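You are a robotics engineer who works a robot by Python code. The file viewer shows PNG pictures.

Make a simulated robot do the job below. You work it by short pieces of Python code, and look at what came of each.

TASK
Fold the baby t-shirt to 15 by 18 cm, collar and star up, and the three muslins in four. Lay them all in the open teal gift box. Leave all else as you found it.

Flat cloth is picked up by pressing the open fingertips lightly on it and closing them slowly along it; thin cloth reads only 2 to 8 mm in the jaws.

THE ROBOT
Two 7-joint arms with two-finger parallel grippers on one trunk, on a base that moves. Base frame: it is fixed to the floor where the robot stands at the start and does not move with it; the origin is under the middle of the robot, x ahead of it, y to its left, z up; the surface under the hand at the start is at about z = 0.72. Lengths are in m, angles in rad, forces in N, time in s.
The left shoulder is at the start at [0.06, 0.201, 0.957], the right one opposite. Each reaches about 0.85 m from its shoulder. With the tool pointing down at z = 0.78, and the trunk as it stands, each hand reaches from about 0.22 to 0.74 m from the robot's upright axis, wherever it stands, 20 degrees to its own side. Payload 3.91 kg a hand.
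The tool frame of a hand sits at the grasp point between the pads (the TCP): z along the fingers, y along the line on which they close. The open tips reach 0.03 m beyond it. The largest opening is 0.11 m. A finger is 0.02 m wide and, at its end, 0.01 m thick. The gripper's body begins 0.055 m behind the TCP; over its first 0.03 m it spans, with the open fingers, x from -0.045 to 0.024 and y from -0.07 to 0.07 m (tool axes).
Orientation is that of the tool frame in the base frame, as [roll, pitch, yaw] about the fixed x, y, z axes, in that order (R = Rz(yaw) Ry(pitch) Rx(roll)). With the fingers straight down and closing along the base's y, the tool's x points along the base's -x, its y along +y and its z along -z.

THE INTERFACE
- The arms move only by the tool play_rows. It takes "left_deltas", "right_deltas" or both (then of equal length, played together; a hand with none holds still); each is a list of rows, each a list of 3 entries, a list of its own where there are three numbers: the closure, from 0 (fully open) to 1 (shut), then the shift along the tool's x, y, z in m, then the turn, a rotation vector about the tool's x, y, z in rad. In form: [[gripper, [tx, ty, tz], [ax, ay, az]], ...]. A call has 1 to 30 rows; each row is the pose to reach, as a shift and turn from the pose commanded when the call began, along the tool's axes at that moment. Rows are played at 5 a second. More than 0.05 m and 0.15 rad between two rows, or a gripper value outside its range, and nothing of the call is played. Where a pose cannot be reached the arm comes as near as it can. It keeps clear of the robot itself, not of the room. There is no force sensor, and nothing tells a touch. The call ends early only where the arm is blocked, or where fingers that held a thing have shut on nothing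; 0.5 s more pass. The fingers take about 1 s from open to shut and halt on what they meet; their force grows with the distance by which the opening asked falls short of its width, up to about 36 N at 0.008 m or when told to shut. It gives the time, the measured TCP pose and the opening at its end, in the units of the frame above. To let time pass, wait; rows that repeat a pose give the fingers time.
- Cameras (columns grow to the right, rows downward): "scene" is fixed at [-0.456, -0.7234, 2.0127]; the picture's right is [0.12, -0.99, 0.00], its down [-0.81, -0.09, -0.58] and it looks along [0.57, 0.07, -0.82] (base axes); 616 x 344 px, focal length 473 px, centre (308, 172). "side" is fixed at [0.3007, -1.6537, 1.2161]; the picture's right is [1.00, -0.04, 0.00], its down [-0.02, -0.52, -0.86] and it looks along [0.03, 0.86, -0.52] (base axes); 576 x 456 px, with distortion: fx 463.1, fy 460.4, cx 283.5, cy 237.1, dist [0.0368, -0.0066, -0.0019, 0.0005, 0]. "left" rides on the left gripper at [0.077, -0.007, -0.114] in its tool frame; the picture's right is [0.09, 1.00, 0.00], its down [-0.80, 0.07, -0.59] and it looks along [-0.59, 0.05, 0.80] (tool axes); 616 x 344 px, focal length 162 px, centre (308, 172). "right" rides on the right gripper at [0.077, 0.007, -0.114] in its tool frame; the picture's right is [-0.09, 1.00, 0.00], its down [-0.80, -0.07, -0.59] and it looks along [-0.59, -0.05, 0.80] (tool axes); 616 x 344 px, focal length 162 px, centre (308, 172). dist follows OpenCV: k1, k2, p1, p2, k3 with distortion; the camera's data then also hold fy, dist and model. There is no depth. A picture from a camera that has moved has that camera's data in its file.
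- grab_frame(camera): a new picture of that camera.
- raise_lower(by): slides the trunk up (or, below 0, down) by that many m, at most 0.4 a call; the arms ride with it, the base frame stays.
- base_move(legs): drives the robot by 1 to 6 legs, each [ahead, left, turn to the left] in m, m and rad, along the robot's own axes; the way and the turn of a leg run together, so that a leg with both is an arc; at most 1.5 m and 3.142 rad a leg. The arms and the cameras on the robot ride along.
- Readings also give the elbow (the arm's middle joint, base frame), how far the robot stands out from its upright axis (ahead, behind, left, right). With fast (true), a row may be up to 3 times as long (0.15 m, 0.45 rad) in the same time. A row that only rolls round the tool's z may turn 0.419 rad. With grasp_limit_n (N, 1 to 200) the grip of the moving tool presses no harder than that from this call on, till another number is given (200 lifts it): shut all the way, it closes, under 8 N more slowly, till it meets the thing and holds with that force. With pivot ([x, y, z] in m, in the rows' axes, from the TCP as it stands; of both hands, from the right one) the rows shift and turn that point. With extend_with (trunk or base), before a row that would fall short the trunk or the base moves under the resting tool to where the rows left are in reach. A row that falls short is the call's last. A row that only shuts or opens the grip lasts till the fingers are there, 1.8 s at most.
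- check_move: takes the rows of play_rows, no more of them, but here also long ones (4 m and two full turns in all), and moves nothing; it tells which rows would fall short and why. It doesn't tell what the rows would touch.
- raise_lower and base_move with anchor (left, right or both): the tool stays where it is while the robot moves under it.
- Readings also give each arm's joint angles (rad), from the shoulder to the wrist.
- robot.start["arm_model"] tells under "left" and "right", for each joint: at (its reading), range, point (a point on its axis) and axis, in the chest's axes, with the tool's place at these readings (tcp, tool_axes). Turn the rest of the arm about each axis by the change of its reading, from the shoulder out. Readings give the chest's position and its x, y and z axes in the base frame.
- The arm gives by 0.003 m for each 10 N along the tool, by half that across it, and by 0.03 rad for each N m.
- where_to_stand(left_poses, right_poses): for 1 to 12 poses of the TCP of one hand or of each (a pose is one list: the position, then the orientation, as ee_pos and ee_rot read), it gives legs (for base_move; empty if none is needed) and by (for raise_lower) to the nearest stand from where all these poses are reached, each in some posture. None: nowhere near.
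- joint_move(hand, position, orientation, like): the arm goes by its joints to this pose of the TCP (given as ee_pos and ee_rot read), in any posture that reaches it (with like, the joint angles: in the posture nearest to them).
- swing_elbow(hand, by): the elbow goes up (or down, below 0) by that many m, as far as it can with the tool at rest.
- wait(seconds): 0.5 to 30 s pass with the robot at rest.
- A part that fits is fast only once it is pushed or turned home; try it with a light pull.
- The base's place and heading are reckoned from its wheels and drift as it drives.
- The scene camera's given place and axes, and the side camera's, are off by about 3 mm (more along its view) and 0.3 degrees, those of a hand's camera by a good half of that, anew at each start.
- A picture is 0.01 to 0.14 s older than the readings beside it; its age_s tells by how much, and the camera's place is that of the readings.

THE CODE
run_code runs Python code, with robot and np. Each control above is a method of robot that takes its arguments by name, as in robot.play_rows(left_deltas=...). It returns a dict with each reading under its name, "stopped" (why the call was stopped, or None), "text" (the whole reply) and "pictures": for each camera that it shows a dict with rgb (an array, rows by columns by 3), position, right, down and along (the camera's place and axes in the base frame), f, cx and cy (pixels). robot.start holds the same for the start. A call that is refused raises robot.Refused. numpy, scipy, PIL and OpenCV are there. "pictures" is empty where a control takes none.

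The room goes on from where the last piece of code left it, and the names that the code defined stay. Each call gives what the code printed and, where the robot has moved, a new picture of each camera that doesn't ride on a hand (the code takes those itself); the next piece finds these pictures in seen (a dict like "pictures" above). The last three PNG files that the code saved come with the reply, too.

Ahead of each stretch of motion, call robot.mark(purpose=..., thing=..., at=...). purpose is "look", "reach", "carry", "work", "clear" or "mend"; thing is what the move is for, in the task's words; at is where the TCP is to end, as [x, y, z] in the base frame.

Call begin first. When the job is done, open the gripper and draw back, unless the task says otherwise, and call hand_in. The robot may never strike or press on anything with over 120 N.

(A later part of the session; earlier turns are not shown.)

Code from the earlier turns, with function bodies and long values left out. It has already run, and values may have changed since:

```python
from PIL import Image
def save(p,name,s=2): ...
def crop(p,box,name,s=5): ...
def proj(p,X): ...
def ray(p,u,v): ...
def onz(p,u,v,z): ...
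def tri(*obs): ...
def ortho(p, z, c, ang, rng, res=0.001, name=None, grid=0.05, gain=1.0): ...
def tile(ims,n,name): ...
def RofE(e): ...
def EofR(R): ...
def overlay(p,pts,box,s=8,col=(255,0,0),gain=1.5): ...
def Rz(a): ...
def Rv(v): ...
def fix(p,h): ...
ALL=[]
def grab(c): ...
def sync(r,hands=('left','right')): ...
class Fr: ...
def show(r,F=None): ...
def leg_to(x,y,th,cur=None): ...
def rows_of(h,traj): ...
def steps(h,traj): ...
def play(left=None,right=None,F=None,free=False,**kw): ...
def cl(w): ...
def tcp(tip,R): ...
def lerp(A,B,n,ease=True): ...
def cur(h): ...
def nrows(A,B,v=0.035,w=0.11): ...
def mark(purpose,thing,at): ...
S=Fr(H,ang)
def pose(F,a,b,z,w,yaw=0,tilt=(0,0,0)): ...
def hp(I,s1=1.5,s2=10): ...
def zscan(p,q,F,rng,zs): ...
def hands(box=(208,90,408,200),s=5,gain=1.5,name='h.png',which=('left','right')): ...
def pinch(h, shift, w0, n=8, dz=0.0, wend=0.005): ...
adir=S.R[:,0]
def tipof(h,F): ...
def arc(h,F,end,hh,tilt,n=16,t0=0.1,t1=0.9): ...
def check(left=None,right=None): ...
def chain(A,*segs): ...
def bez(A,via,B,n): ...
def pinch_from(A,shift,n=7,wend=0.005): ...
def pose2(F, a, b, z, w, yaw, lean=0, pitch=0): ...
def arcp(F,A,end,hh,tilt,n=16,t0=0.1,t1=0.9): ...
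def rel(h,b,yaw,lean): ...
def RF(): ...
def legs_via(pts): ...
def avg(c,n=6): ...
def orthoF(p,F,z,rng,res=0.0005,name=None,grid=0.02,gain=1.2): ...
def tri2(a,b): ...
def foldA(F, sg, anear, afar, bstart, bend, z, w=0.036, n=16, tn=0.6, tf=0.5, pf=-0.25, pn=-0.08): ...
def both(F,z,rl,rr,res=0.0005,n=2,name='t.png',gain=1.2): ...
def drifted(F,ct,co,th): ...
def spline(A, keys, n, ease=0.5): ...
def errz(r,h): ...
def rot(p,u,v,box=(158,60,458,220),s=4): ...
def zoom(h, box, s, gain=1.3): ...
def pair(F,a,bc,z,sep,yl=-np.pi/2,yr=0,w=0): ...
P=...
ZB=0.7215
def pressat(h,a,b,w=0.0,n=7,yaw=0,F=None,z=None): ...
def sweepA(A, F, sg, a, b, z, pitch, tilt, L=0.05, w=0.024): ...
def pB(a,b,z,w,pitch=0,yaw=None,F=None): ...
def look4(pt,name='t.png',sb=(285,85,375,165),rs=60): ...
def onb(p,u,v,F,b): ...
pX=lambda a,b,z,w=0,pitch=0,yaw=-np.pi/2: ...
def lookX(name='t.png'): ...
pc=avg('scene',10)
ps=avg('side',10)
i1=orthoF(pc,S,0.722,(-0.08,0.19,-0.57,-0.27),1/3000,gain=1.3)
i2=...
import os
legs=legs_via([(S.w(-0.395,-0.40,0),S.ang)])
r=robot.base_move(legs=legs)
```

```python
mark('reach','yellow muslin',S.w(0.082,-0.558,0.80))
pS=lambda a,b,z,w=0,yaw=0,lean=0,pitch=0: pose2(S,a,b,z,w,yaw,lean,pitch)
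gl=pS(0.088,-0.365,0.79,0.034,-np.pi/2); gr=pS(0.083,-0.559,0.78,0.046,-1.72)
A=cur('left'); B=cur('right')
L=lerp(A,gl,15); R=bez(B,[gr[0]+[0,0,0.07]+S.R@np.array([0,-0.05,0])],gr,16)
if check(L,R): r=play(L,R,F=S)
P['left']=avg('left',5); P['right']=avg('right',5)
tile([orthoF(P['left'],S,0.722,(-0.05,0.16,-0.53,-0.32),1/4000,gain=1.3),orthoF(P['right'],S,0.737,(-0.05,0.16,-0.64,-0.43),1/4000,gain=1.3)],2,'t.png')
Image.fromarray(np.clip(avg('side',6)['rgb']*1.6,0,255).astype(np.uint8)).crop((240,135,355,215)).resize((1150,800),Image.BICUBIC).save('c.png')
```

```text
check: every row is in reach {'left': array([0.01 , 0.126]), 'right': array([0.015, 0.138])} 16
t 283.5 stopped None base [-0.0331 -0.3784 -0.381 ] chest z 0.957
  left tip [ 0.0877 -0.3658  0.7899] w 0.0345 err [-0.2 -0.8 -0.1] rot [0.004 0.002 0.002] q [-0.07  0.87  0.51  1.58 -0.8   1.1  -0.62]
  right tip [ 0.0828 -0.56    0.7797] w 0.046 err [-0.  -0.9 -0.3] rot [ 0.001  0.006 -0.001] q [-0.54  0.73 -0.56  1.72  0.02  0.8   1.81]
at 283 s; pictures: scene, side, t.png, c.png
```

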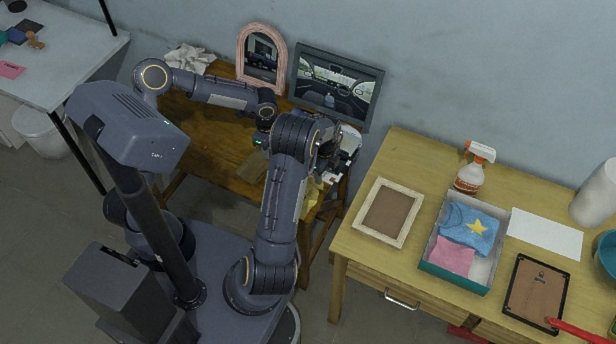

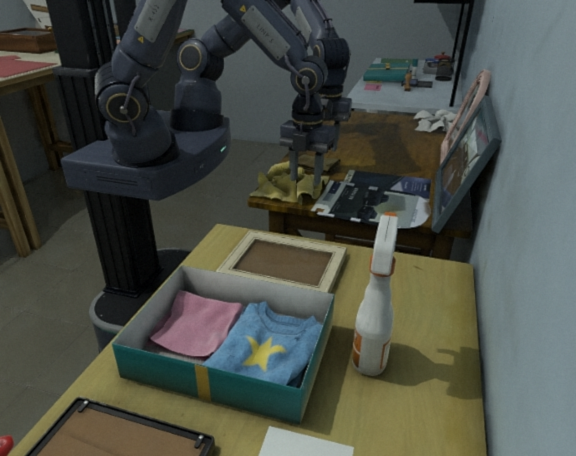

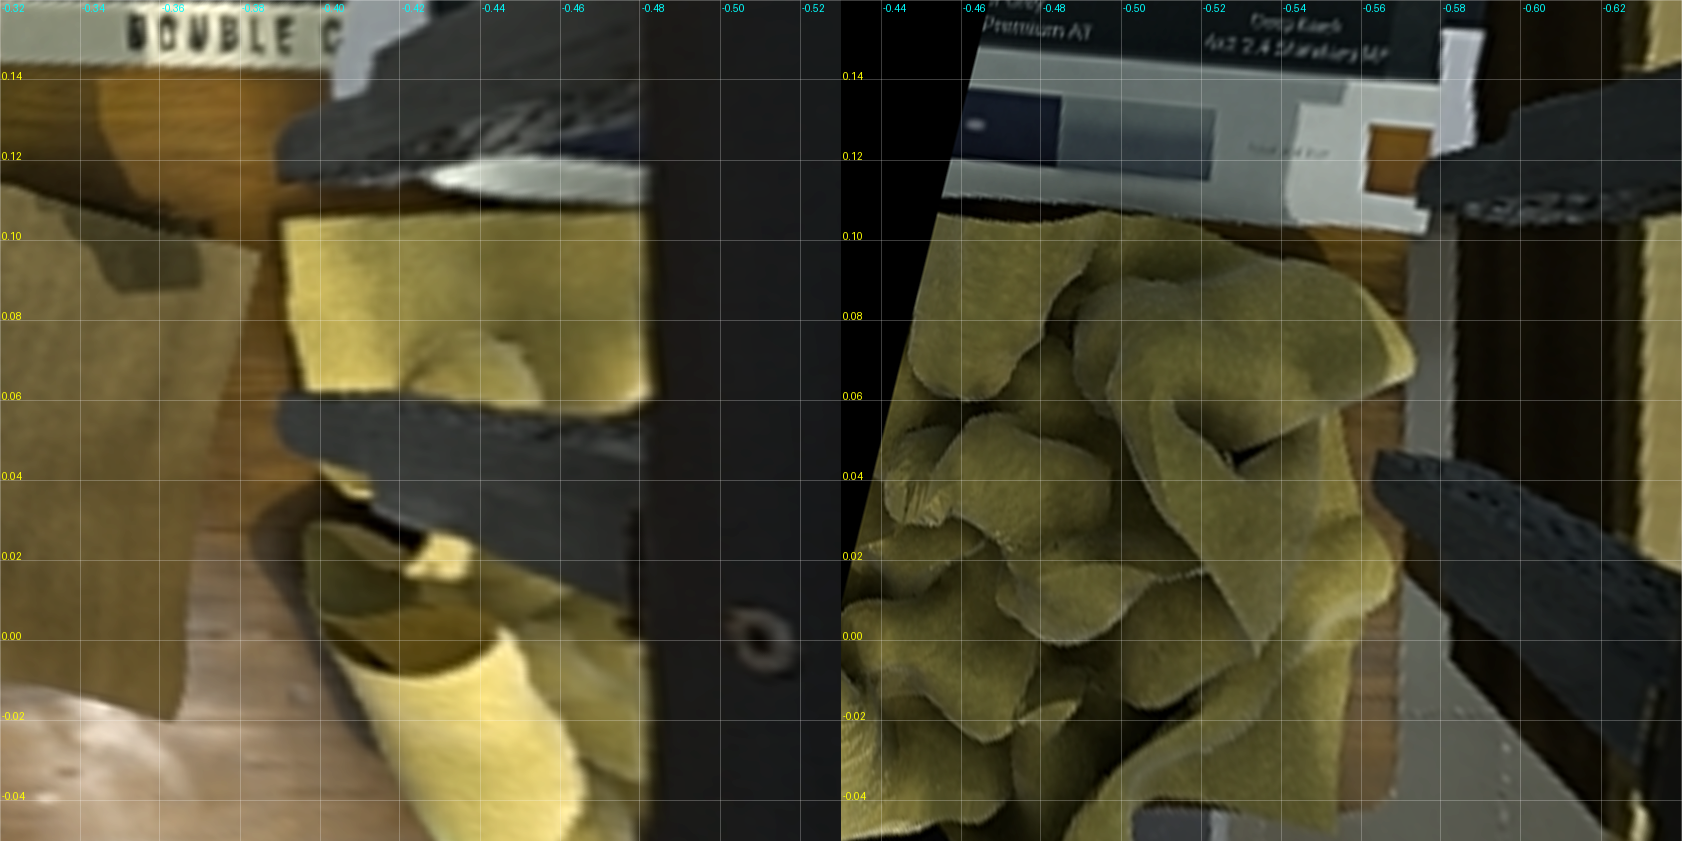

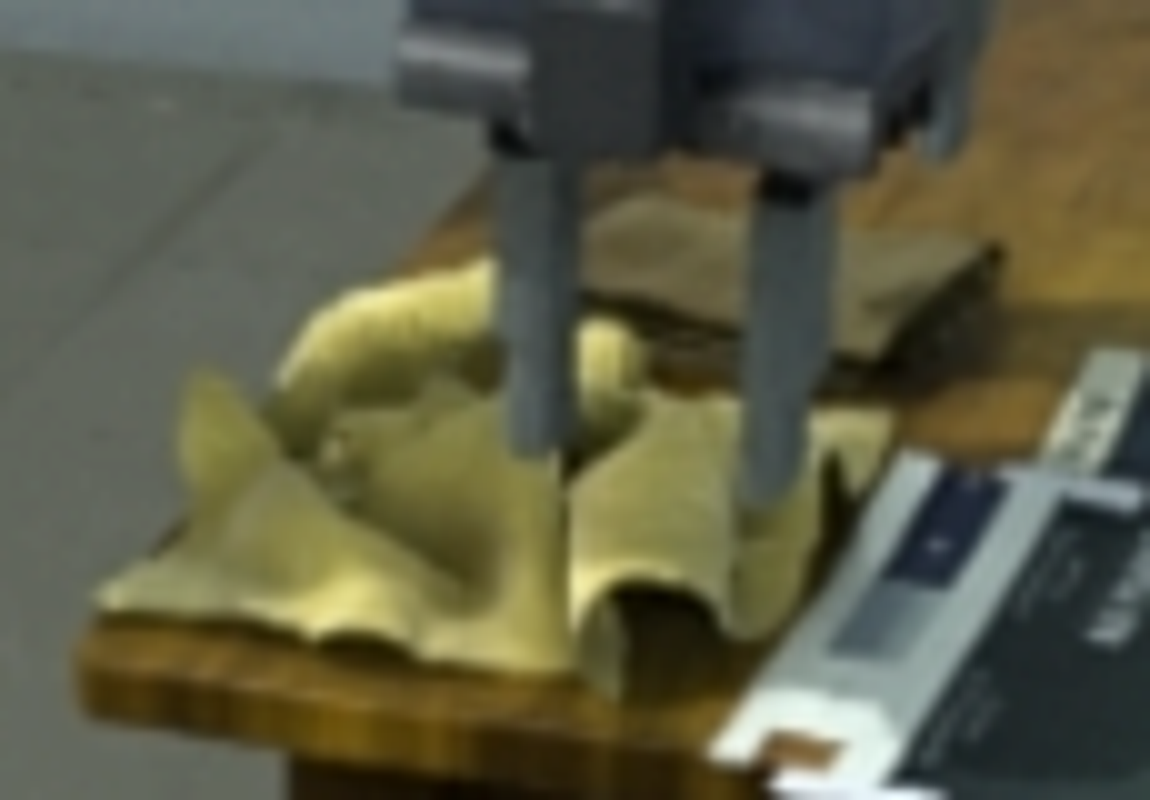

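```python
mark('reach','yellow muslin',S.w(0.077,-0.557,0.759))
B=cur('right'); d=pS(0.0775,-0.557,0.729,0.044,-1.60)
R=lerp(B,d,5)+pinch_from(d,np.zeros(3),6)
if check(None,R): r=play(None,R,F=S)
P['left']=avg('left',5); P['right']=avg('right',5)
tile([orthoF(P['left'],S,0.722,(-0.05,0.16,-0.53,-0.32),1/4000,gain=1.3),orthoF(P['right'],S,0.73,(-0.05,0.16,-0.64,-0.43),1/4000,gain=1.5)],2,'t.png')
Image.fromarray(np.clip(avg('side',6)['rgb']*1.6,0,255).astype(np.uint8)).crop((240,135,355,215)).resize((1150,800),Image.BICUBIC).save('c.png')
```

```text
check: every row is in reach {'right': array([0.013, 0.031])} 12
t 292.5 stopped None base [-0.0331 -0.3784 -0.381 ] chest z 0.957
  left tip [ 0.0876 -0.3658  0.7899] w 0.0345 err [-0.2 -0.9 -0.1] rot [0.004 0.002 0.004] q [-0.07  0.87  0.51  1.58 -0.8   1.1  -0.62]
  right tip [ 0.0779 -0.5571  0.7288] w 0.002 err [ 0.4  0.  -0.2] rot [-0.003  0.003 -0.002] q [-0.48  0.83 -0.5   1.76  0.01  0.66  1.7 ]
at 293 s; pictures: scene, side, t.png, c.png
```

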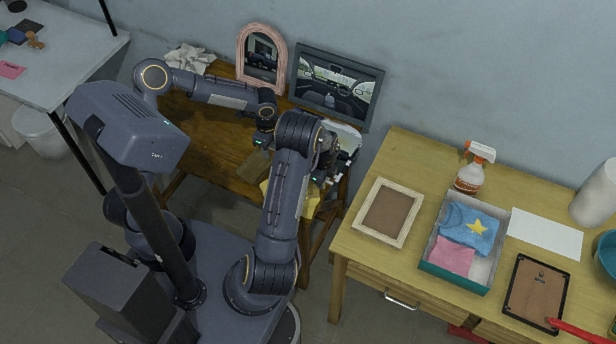

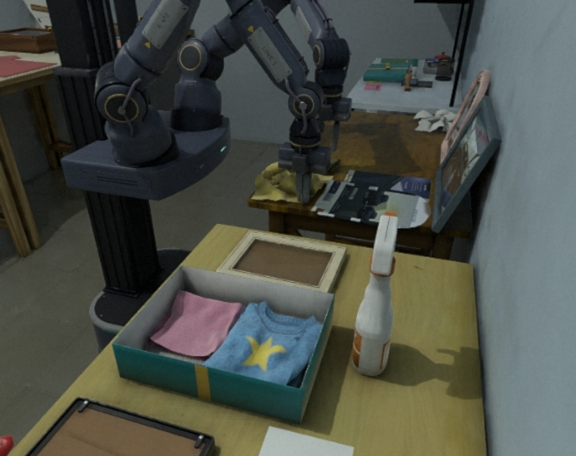

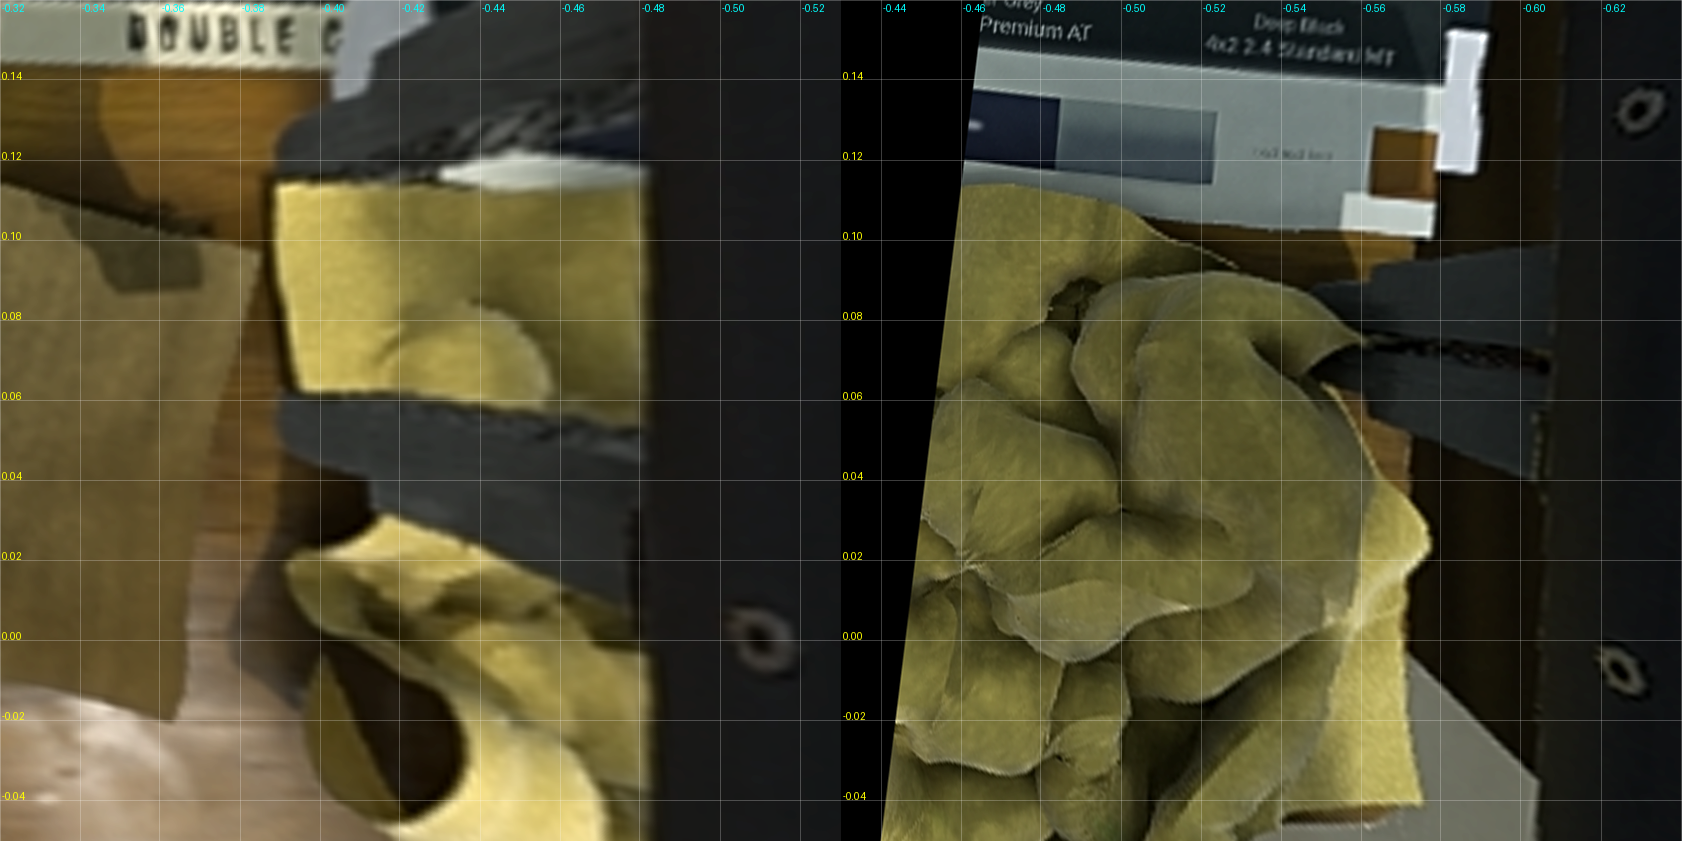

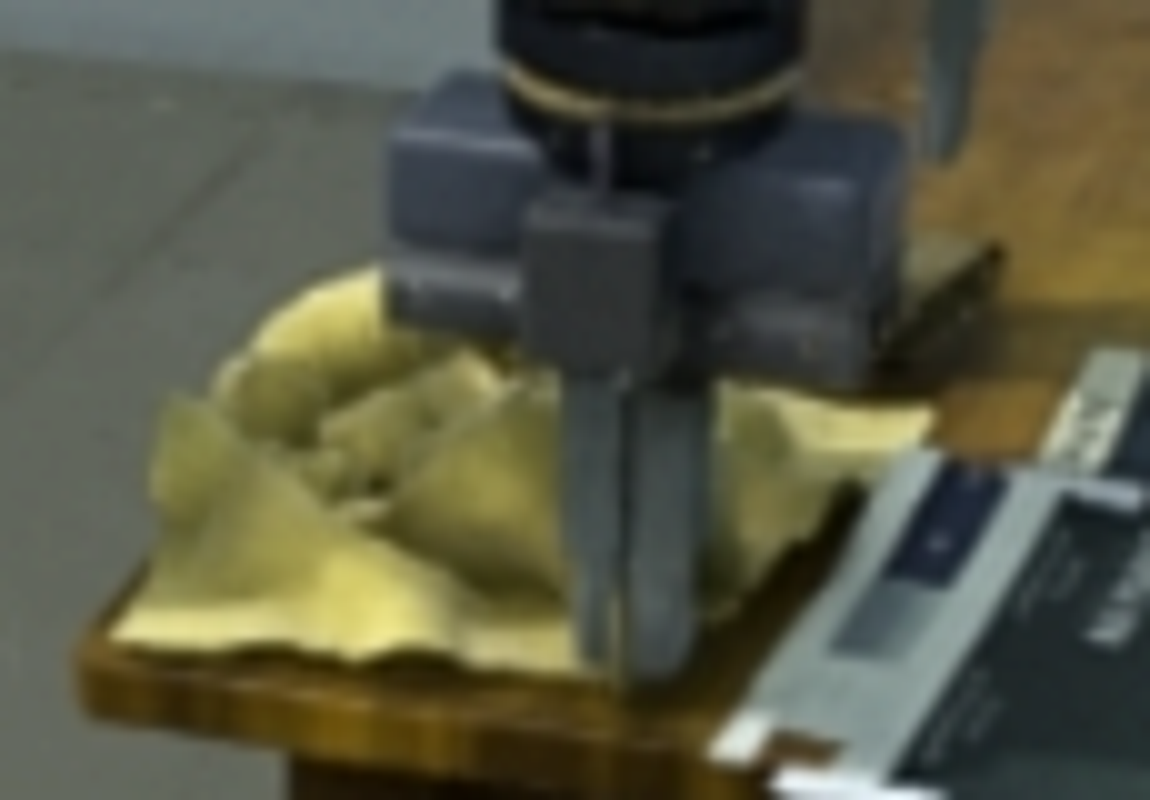

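```python
mark('reach','yellow muslin',S.w(0.091,-0.402,0.772))
A=cur('left'); B=cur('right')
R=lerp(B,pS(0.085,-0.566,0.742,0,-0.2),13)
L=lerp(A,pS(0.090,-0.402,0.745,0.034,-np.pi/2),13)
if check(L,R): r=play(L,R,F=S)
P['left']=avg('left',5); P['right']=avg('right',5)
tile([orthoF(P['left'],S,0.722,(-0.02,0.19,-0.53,-0.32),1/4000,gain=1.3),orthoF(P['right'],S,0.722,(-0.02,0.19,-0.6,-0.35),1/4000,gain=1.5)],2,'t.png')
```

```text
check: every row is in reach {'left': array([0.006, 0.   ]), 'right': array([0.002, 0.138])} 13
t 295.5 stopped None base [-0.0331 -0.3784 -0.381 ] chest z 0.957
  left tip [ 0.0898 -0.4027  0.7447] w 0.0345 err [-0.1 -0.8 -0.3] rot [0.004 0.002 0.004] q [-0.14  1.    0.46  1.52 -0.85  1.04 -0.55]
  right tip [ 0.085  -0.5662  0.742 ] w 0.002 err [ 0.1 -0.2  0. ] rot [-0.     0.003 -0.002] q [-0.22  0.74 -0.16  1.74 -0.36  0.74  0.57]
at 296 s; pictures: scene, side, t.png
```

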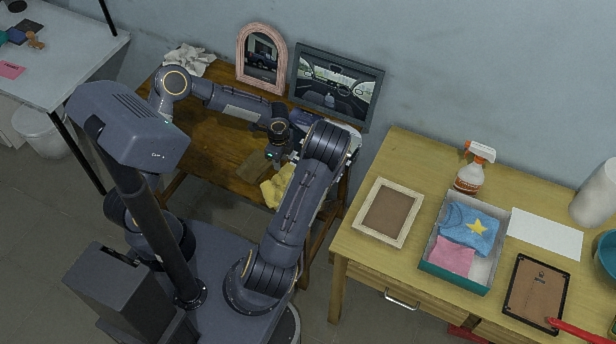

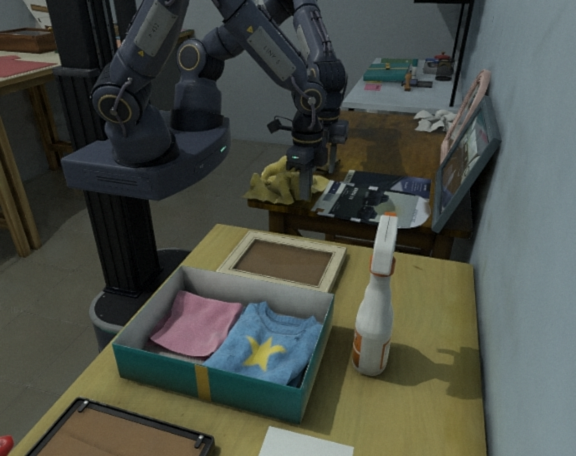

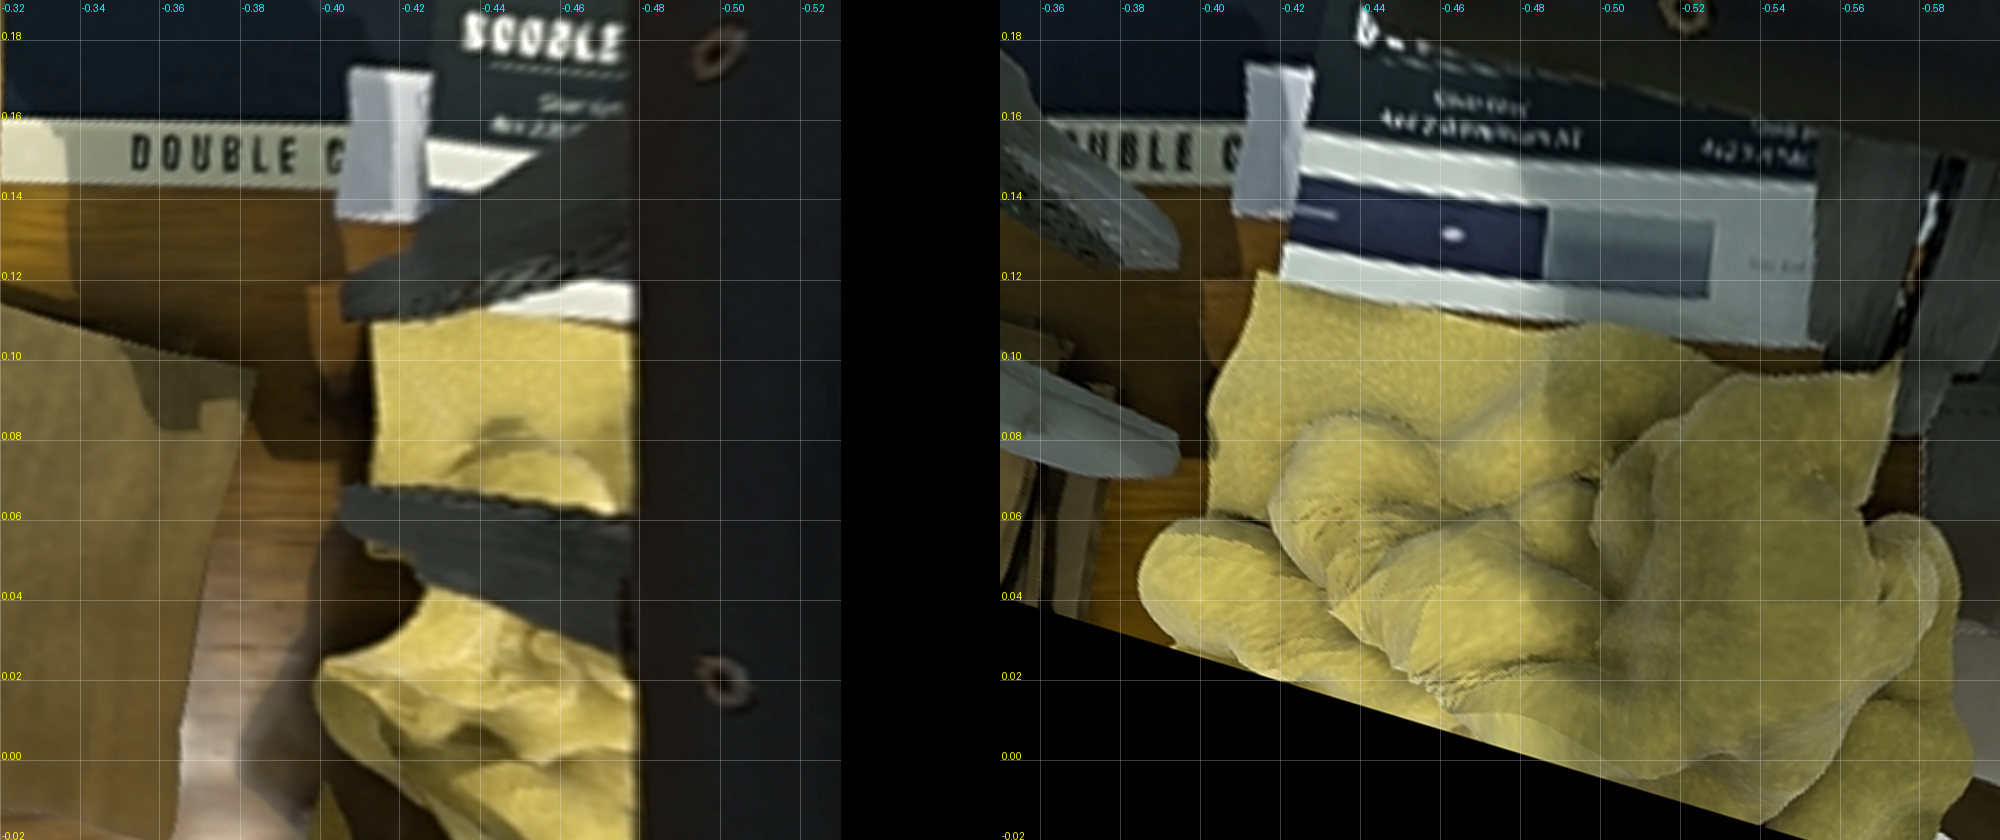

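```python
mark('reach','yellow muslin',S.w(0.088,-0.4215,0.75))
A=cur('left'); d=pS(0.0885,-0.4215,ZB-0.0022,0.032,-np.pi/2)
L=bez(A,[d[0]+[0,0,0.025]],d,5)+pinch_from(d,-adir*0.4,8)
if check(L): r=play(L,F=S)
P['left']=avg('left',5); P['right']=avg('right',5)
tile([orthoF(P['left'],S,0.722,(-0.02,0.19,-0.53,-0.32),1/4000,gain=1.3),orthoF(P['right'],S,0.722,(-0.02,0.19,-0.6,-0.35),1/4000,gain=1.5)],2,'t.png')
```

```text
check: every row is in reach {'left': array([0.009, 0.   ])} 14
t 300.3 stopped None base [-0.0331 -0.3784 -0.381 ] chest z 0.957
  left tip [ 0.0844 -0.4229  0.7215] w 0.002 err [ 1.2 -1.5  2.2] rot [ 0.002 -0.003  0.006] q [-0.18  1.07  0.43  1.51 -0.87  0.99 -0.49]
  right tip [ 0.0849 -0.5662  0.7418] w 0.002 err [ 0.  -0.1 -0.2] rot [-0.002  0.004 -0.004] q [-0.22  0.74 -0.17  1.73 -0.36  0.74  0.57]
at 300 s; pictures: scene, side, t.png
```

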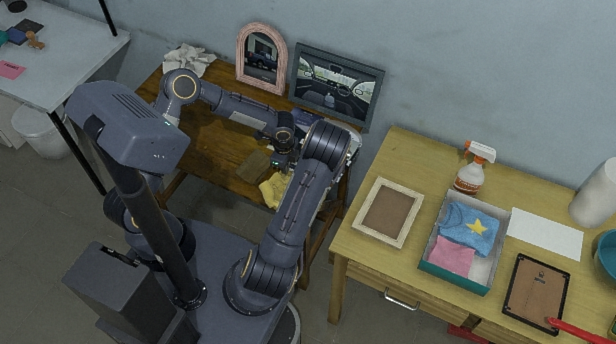

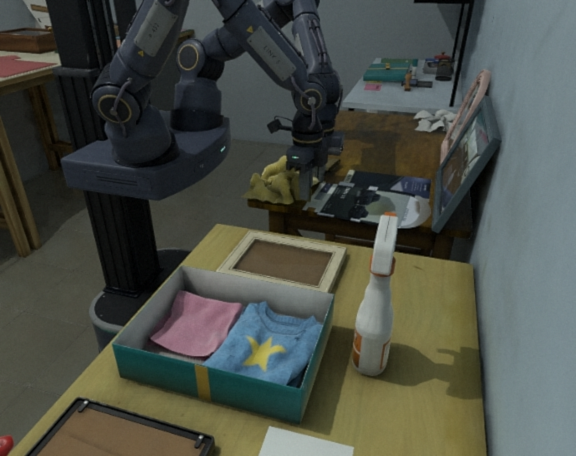

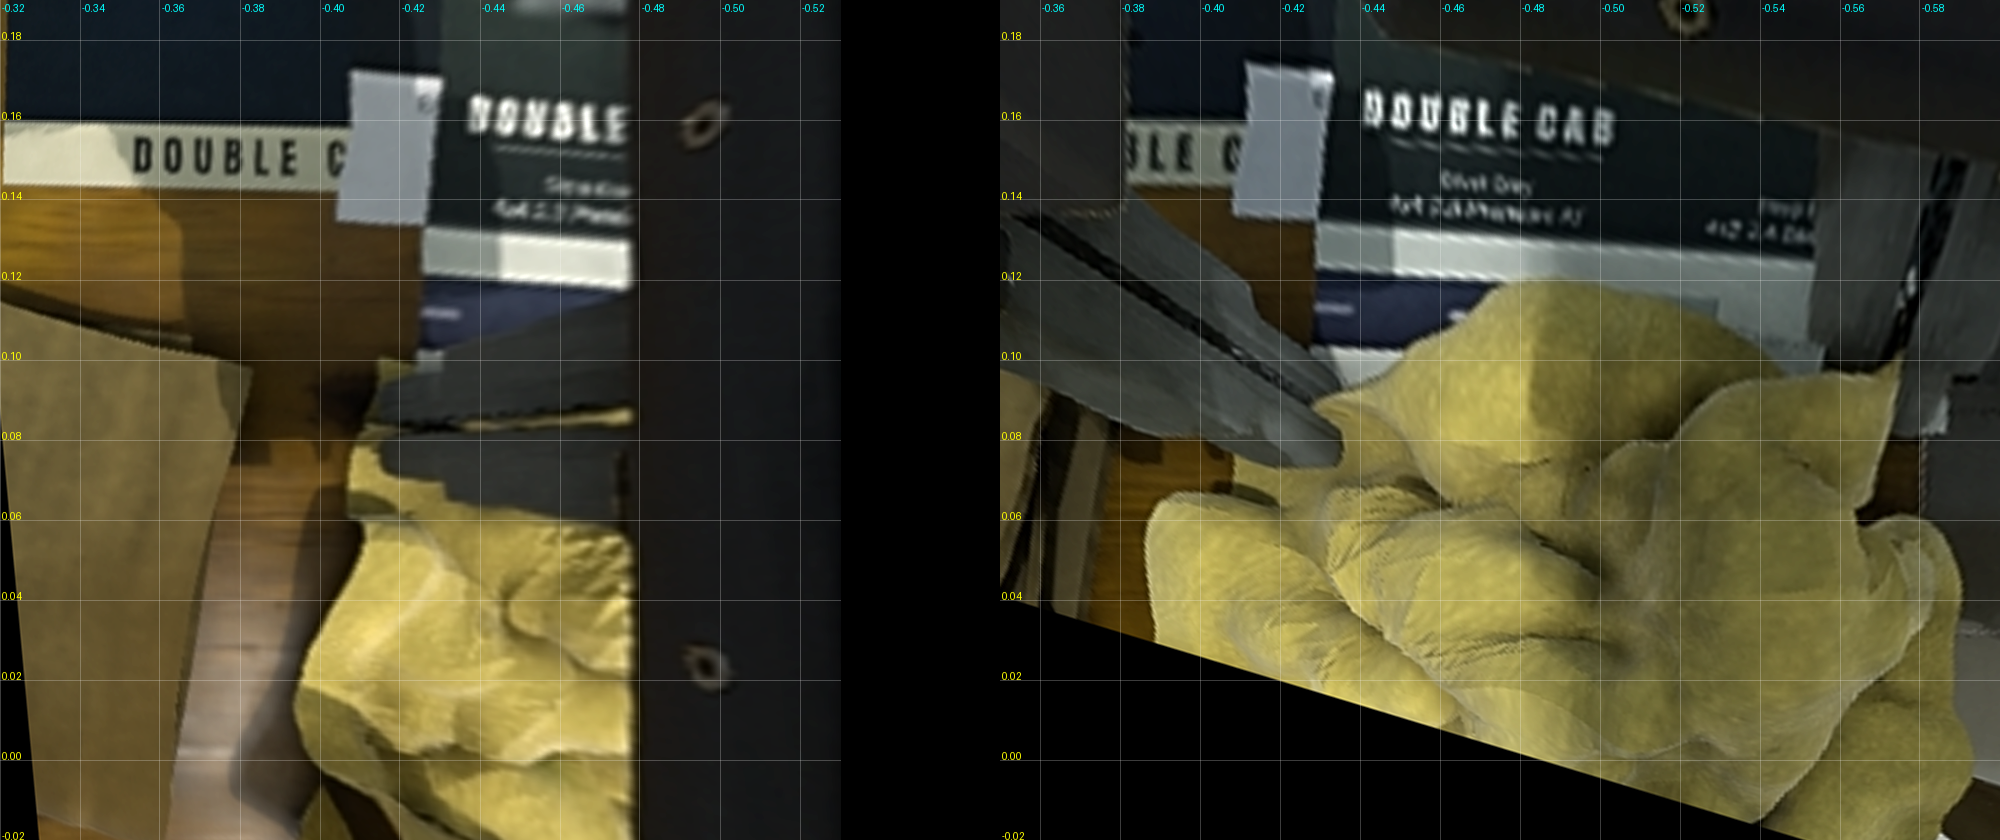

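```python
mark('carry','yellow muslin',S.w(0.05,-0.40,0.83))
A=cur('left'); B=cur('right')
gl=pS(0.065,-0.405,0.80,0,-np.pi/2); gr=pS(0.065,-0.572,0.80,0,0)
L=bez(A,[A[0]+[0,0,0.05]],gl,7); R=bez(B,[B[0]+[0,0,0.03]],gr,7)
if check(L,R): r=play(L,R,F=S)
ps=avg('side',6)
i1=Image.fromarray(np.clip(ps['rgb']*1.5,0,255).astype(np.uint8)).crop((235,120,445,240)).resize((1260,720),Image.BICUBIC)
i2=Image.fromarray(np.clip(P['side_y']['rgb']*1.5,0,255).astype(np.uint8)).crop((235,120,445,240)).resize((1260,720),Image.BICUBIC)
tile([i1,i2],1,'c.png')
both(S,0.722,(-0.06,0.24,-0.62,-0.32),(-0.06,0.24,-0.62,-0.32),res=1/2500,name='t.png',gain=1.4)
```

```text
check: every row is in reach {'left': array([0.015, 0.   ]), 'right': array([0.011, 0.037])} 7
t 302.2 stopped None base [-0.0331 -0.3784 -0.381 ] chest z 0.957
  left tip [ 0.0641 -0.4087  0.8011] w 0.002 err [-0.8 -3.6  1.1] rot [-0.002  0.005 -0.   ] q [-0.16  0.88  0.52  1.59 -0.78  1.11 -0.52]
  right tip [ 0.0652 -0.5696  0.8003] w 0.0022 err [0.2 2.2 0.3] rot [ 0.006 -0.002 -0.   ] q [-0.22  0.57 -0.1   1.79 -0.38  0.87  0.39]
at 302 s; pictures: scene, side, c.png, t.png
```

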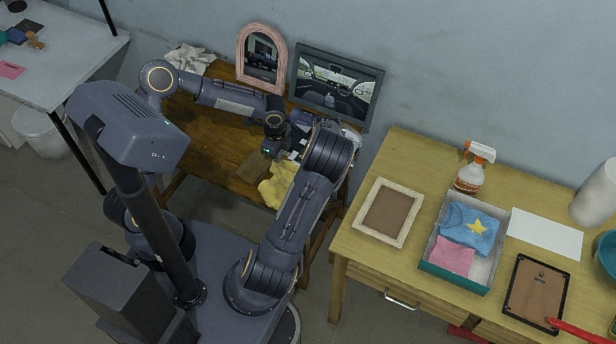

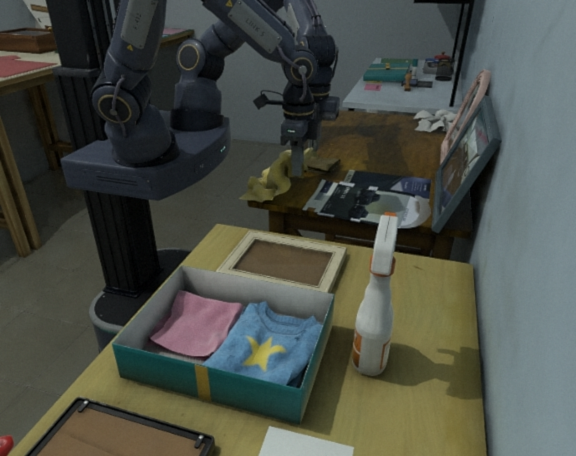

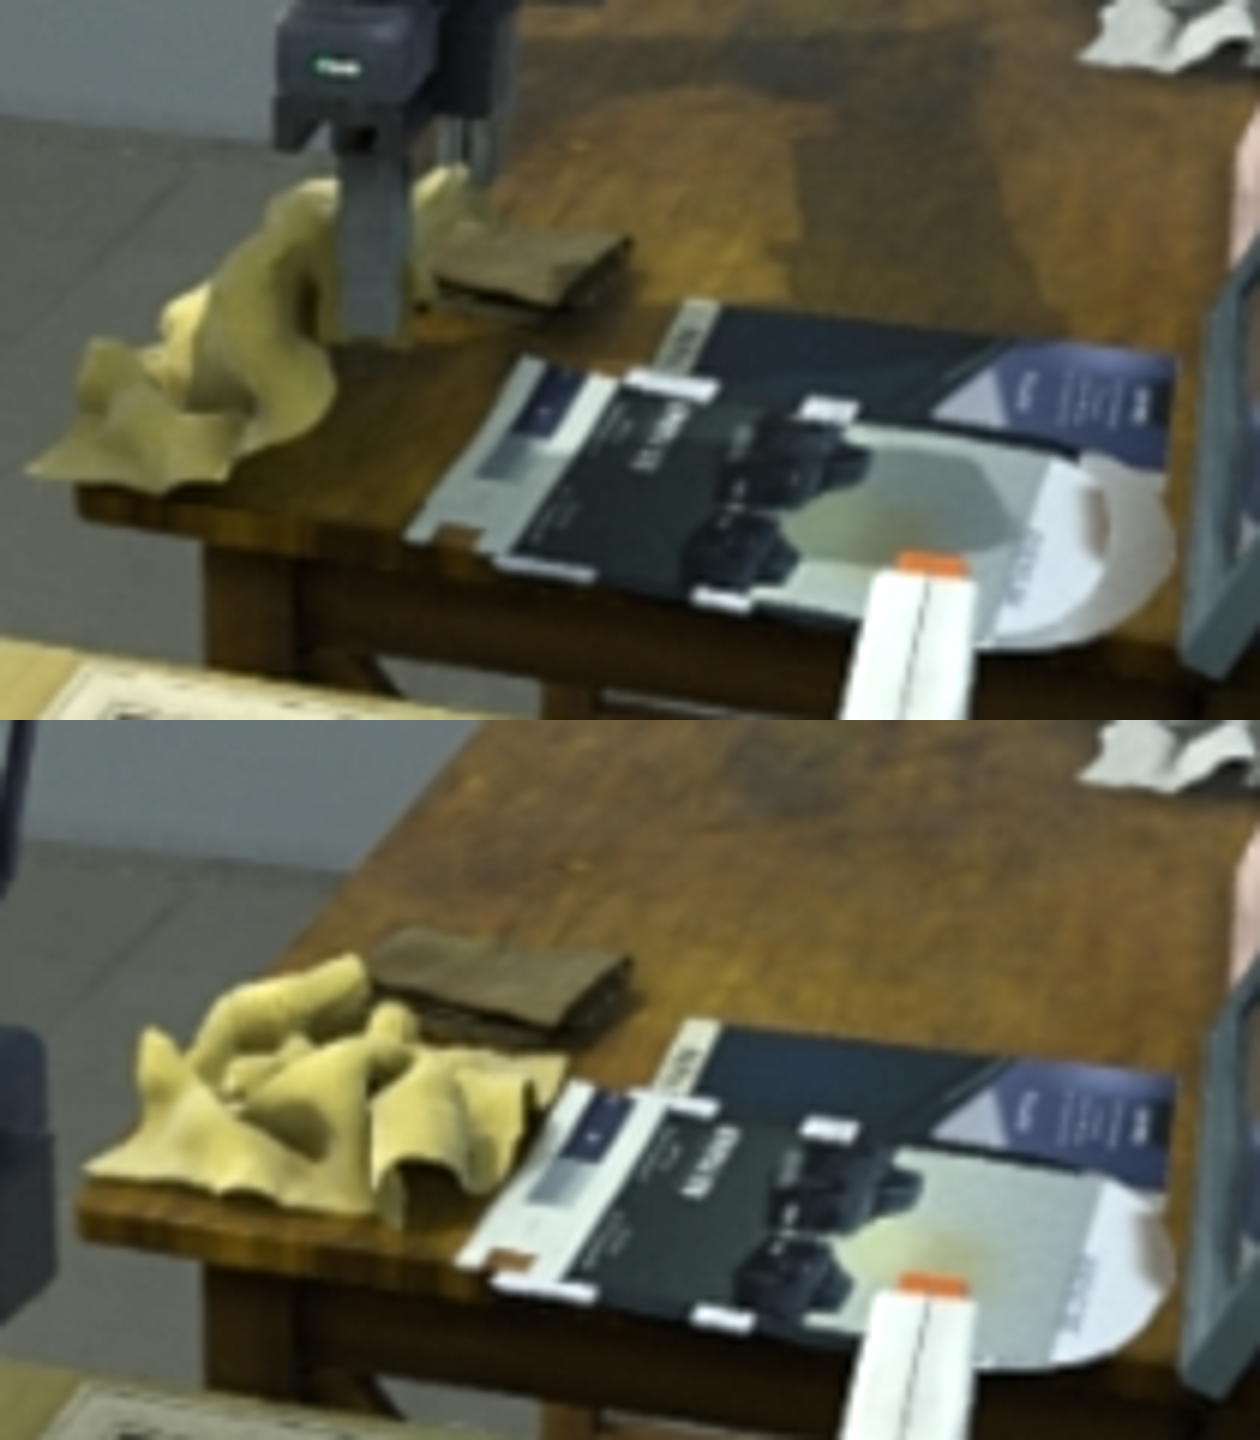

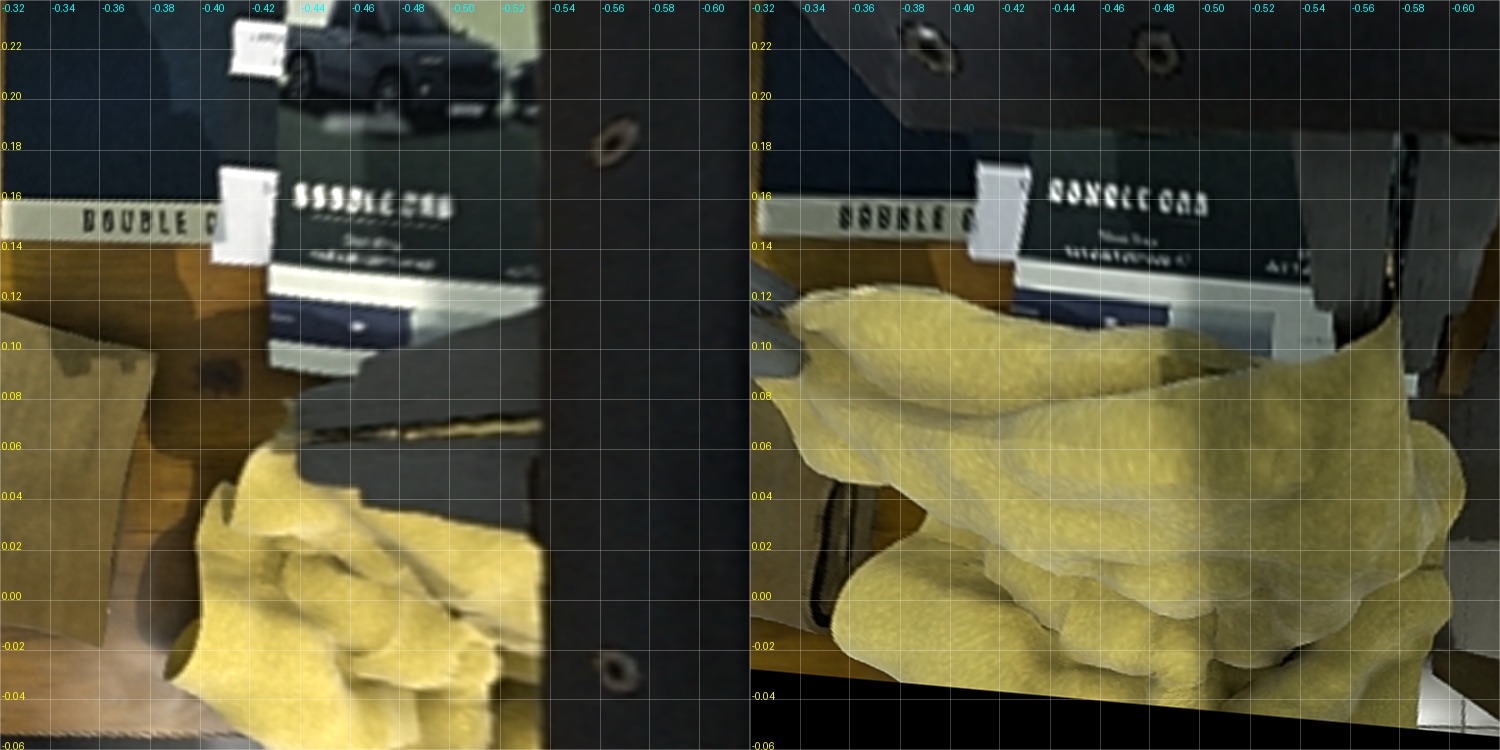

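```python
mark('carry','yellow muslin',S.w(-0.05,-0.35,1.0))
A=cur('left'); B=cur('right')
sep=0.158
gl,gr=pair(S,-0.045,-0.42,0.975,sep)
L=bez(A,[A[0]+[0,0,0.12]+S.R@np.array([-0.03,-0.008,0])],gl,10); R=bez(B,[B[0]+[0,0,0.12]+S.R@np.array([-0.03,0.008,0])],gr,10)
if check(L,R): r=play(L,R,F=S)
ps=avg('side',6)
i1=Image.fromarray(np.clip(ps['rgb']*1.5,0,255).astype(np.uint8)).crop((200,50,360,220)).resize((800,850),Image.BICUBIC)
P['left']=avg('left',3); P['right']=avg('right',3)
tile([i1,overlay(P['right'],[],(228,0,488,230),3.5,gain=1.4).rotate(180),overlay(P['left'],[],(178,0,438,230),3.5,gain=1.4).rotate(180)],2,'c.png')
```

```text
check: every row is in reach {'left': array([0.028, 0.   ]), 'right': array([0.028, 0.   ])} 10
t 304.7 stopped None base [-0.0331 -0.3784 -0.381 ] chest z 0.956
  left tip [-0.0462 -0.3429  0.9751] w 0.002 err [-1.1 -2.   0.1] rot [0.002 0.001 0.002] q [-0.06  0.32  0.73  1.78 -0.46  1.41 -0.63]
  right tip [-0.0448 -0.4991  0.9749] w 0.002 err [ 0.2 -0.1 -0.1] rot [ 0.001 -0.001 -0.   ] q [-0.53  0.18  0.04  1.82 -0.31  1.35  0.67]
Traceback (most recent call last):
  File "code98", line 10, in <module>
    tile([i1,overlay(P['right'],[],(228,0,488,230),3.5,gain=1.4).rotate(180),overlay(P['left'],[],(178,0,438,230),3.5,gain=1.4).rotate(180)],2,'c.png')
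             ~~~~~~~^^^^^^^^^^^^^^^^^^^^^^^^^^^^^^^^^^^^^^^^^^^^
  File "code5", line 6, in overlay
    im=Image.fromarray(np.clip(p['rgb']*gain,0,255).astype(np.uint8)).crop(box); im=im.resize((im.width*s,im.height*s),Image.BICUBIC)
                                                                                    ~~~~~~~~~^^^^^^^^^^^^^^^^^^^^^^^^^^^^^^^^^^^^^^^^
TypeError: 'float' object cannot be interpreted as an integer
at 307 s; pictures: scene, side
```

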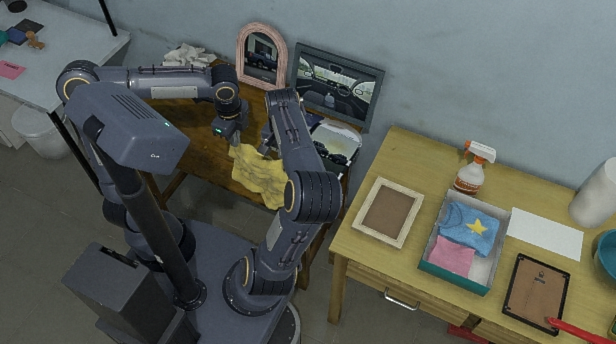

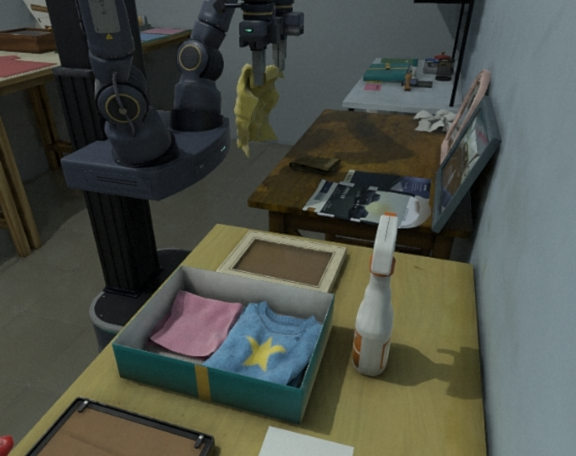

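```python
ps=avg('side',6); pc=avg('scene',6)
i1=Image.fromarray(np.clip(ps['rgb']*1.5,0,255).astype(np.uint8)).crop((200,40,340,180)).resize((700,700),Image.BICUBIC)
i0=Image.fromarray(np.clip(pc['rgb']*1.3,0,255).astype(np.uint8)).crop((205,120,305,220)).resize((700,700),Image.BICUBIC)
tile([i1,i0,overlay(P['right'],[],(228,0,488,230),3,gain=1.4).rotate(180),overlay(P['left'],[],(178,0,438,230),3,gain=1.4).rotate(180)],2,'c2.png')
```

```text
at 307 s; pictures: c2.png
```

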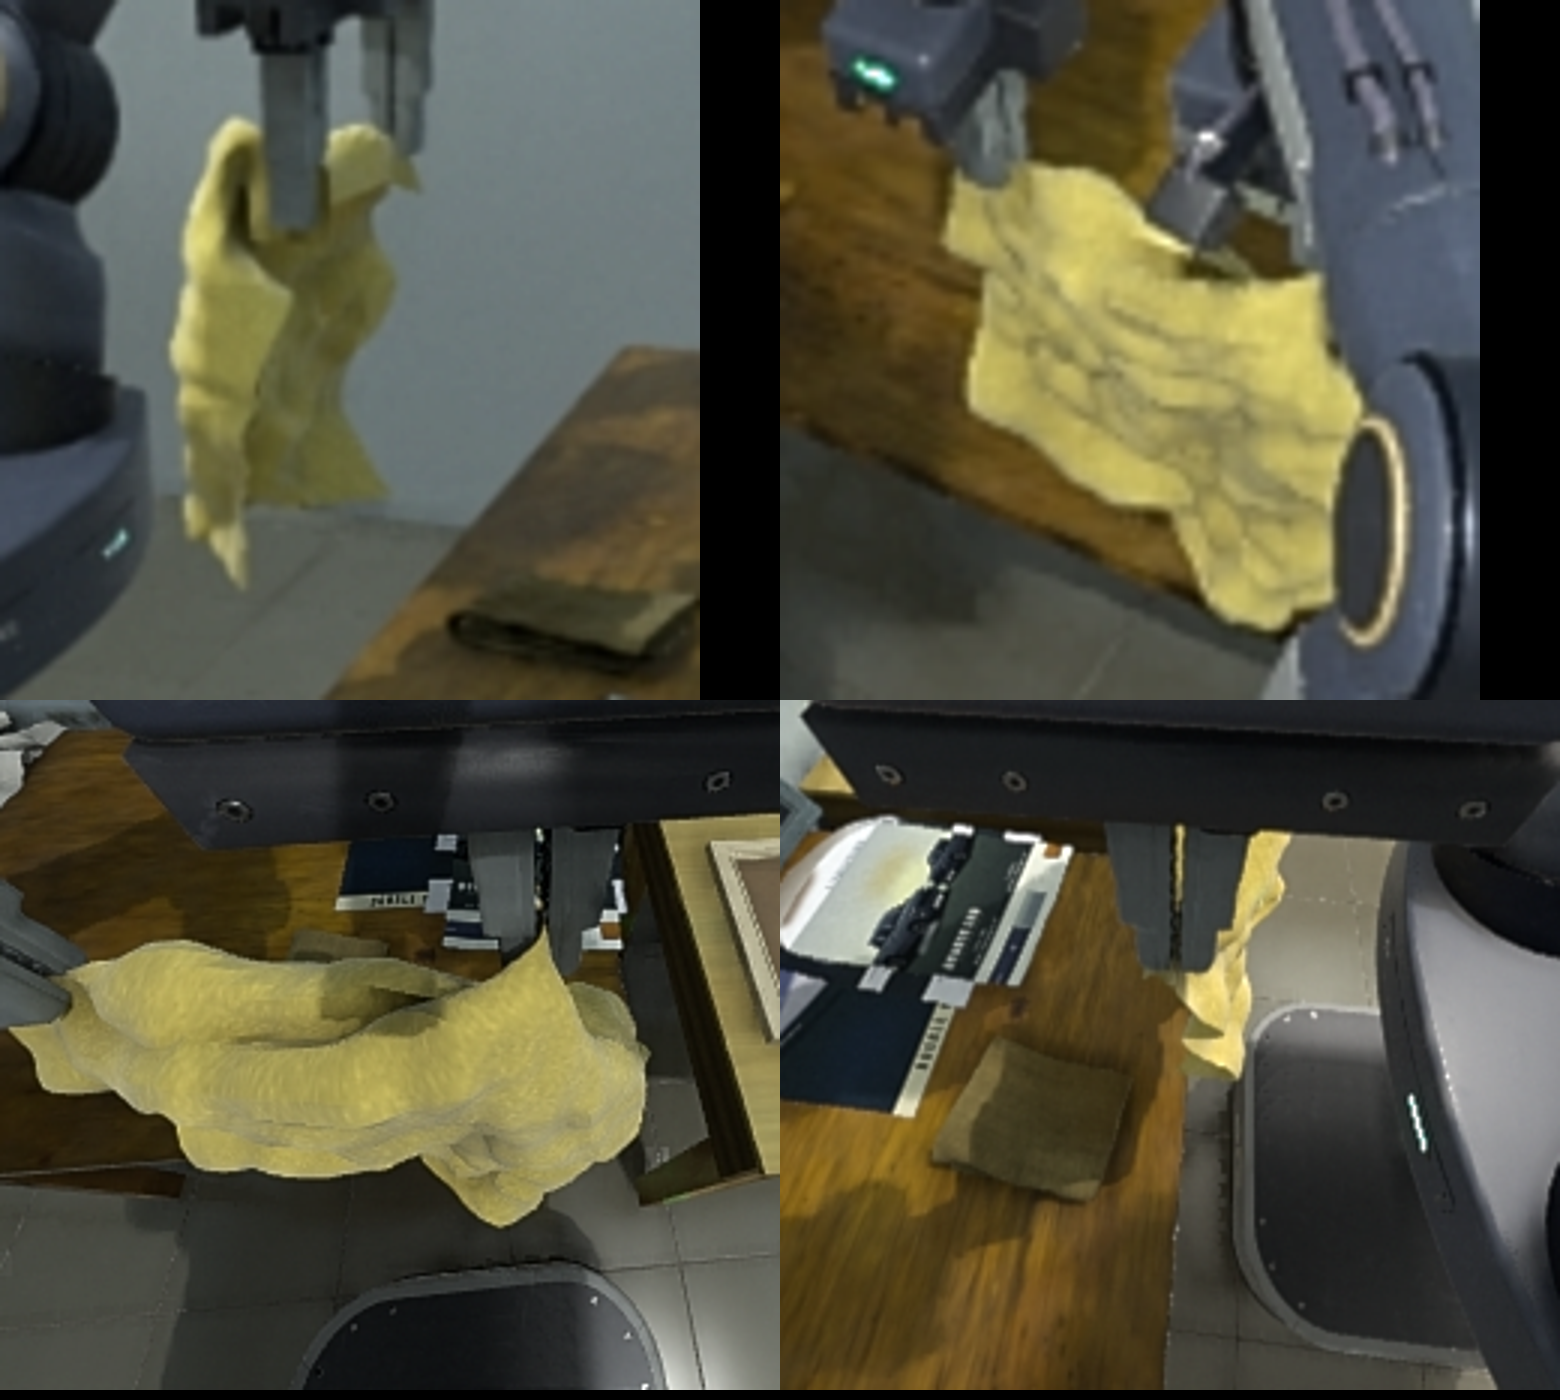

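```python
mark('carry','yellow muslin',S.w(0.235,-0.01,0.755))
legs=legs_via([(S.w(-0.39,-0.09,0),S.ang)]); print(legs)
r=robot.base_move(legs=legs); 
# keep the commanded relative poses
sync(r); show(r,S)
both(S,0.7195,(-0.1,0.45,-0.4,0.3),(-0.1,0.45,-0.4,0.3),res=0.0008,name='t.png',gain=1.3)
```

```text
[[0.005219483149774861, 0.30871667206327896, 0.0005182230652358566]]
t 309.2 stopped None base [ 0.0915 -0.0936 -0.386 ] chest z 0.956
  left tip [-0.0382 -0.0315  0.9754] w 0.002 err [0. 0. 0.] rot [0. 0. 0.] q [-0.06  0.32  0.73  1.78 -0.46  1.41 -0.63]
  right tip [-0.0375 -0.1877  0.9755] w 0.002 err [0. 0. 0.] rot [0. 0. 0.] q [-0.53  0.18  0.04  1.82 -0.3   1.35  0.67]
at 311 s; pictures: scene, side, t.png
```

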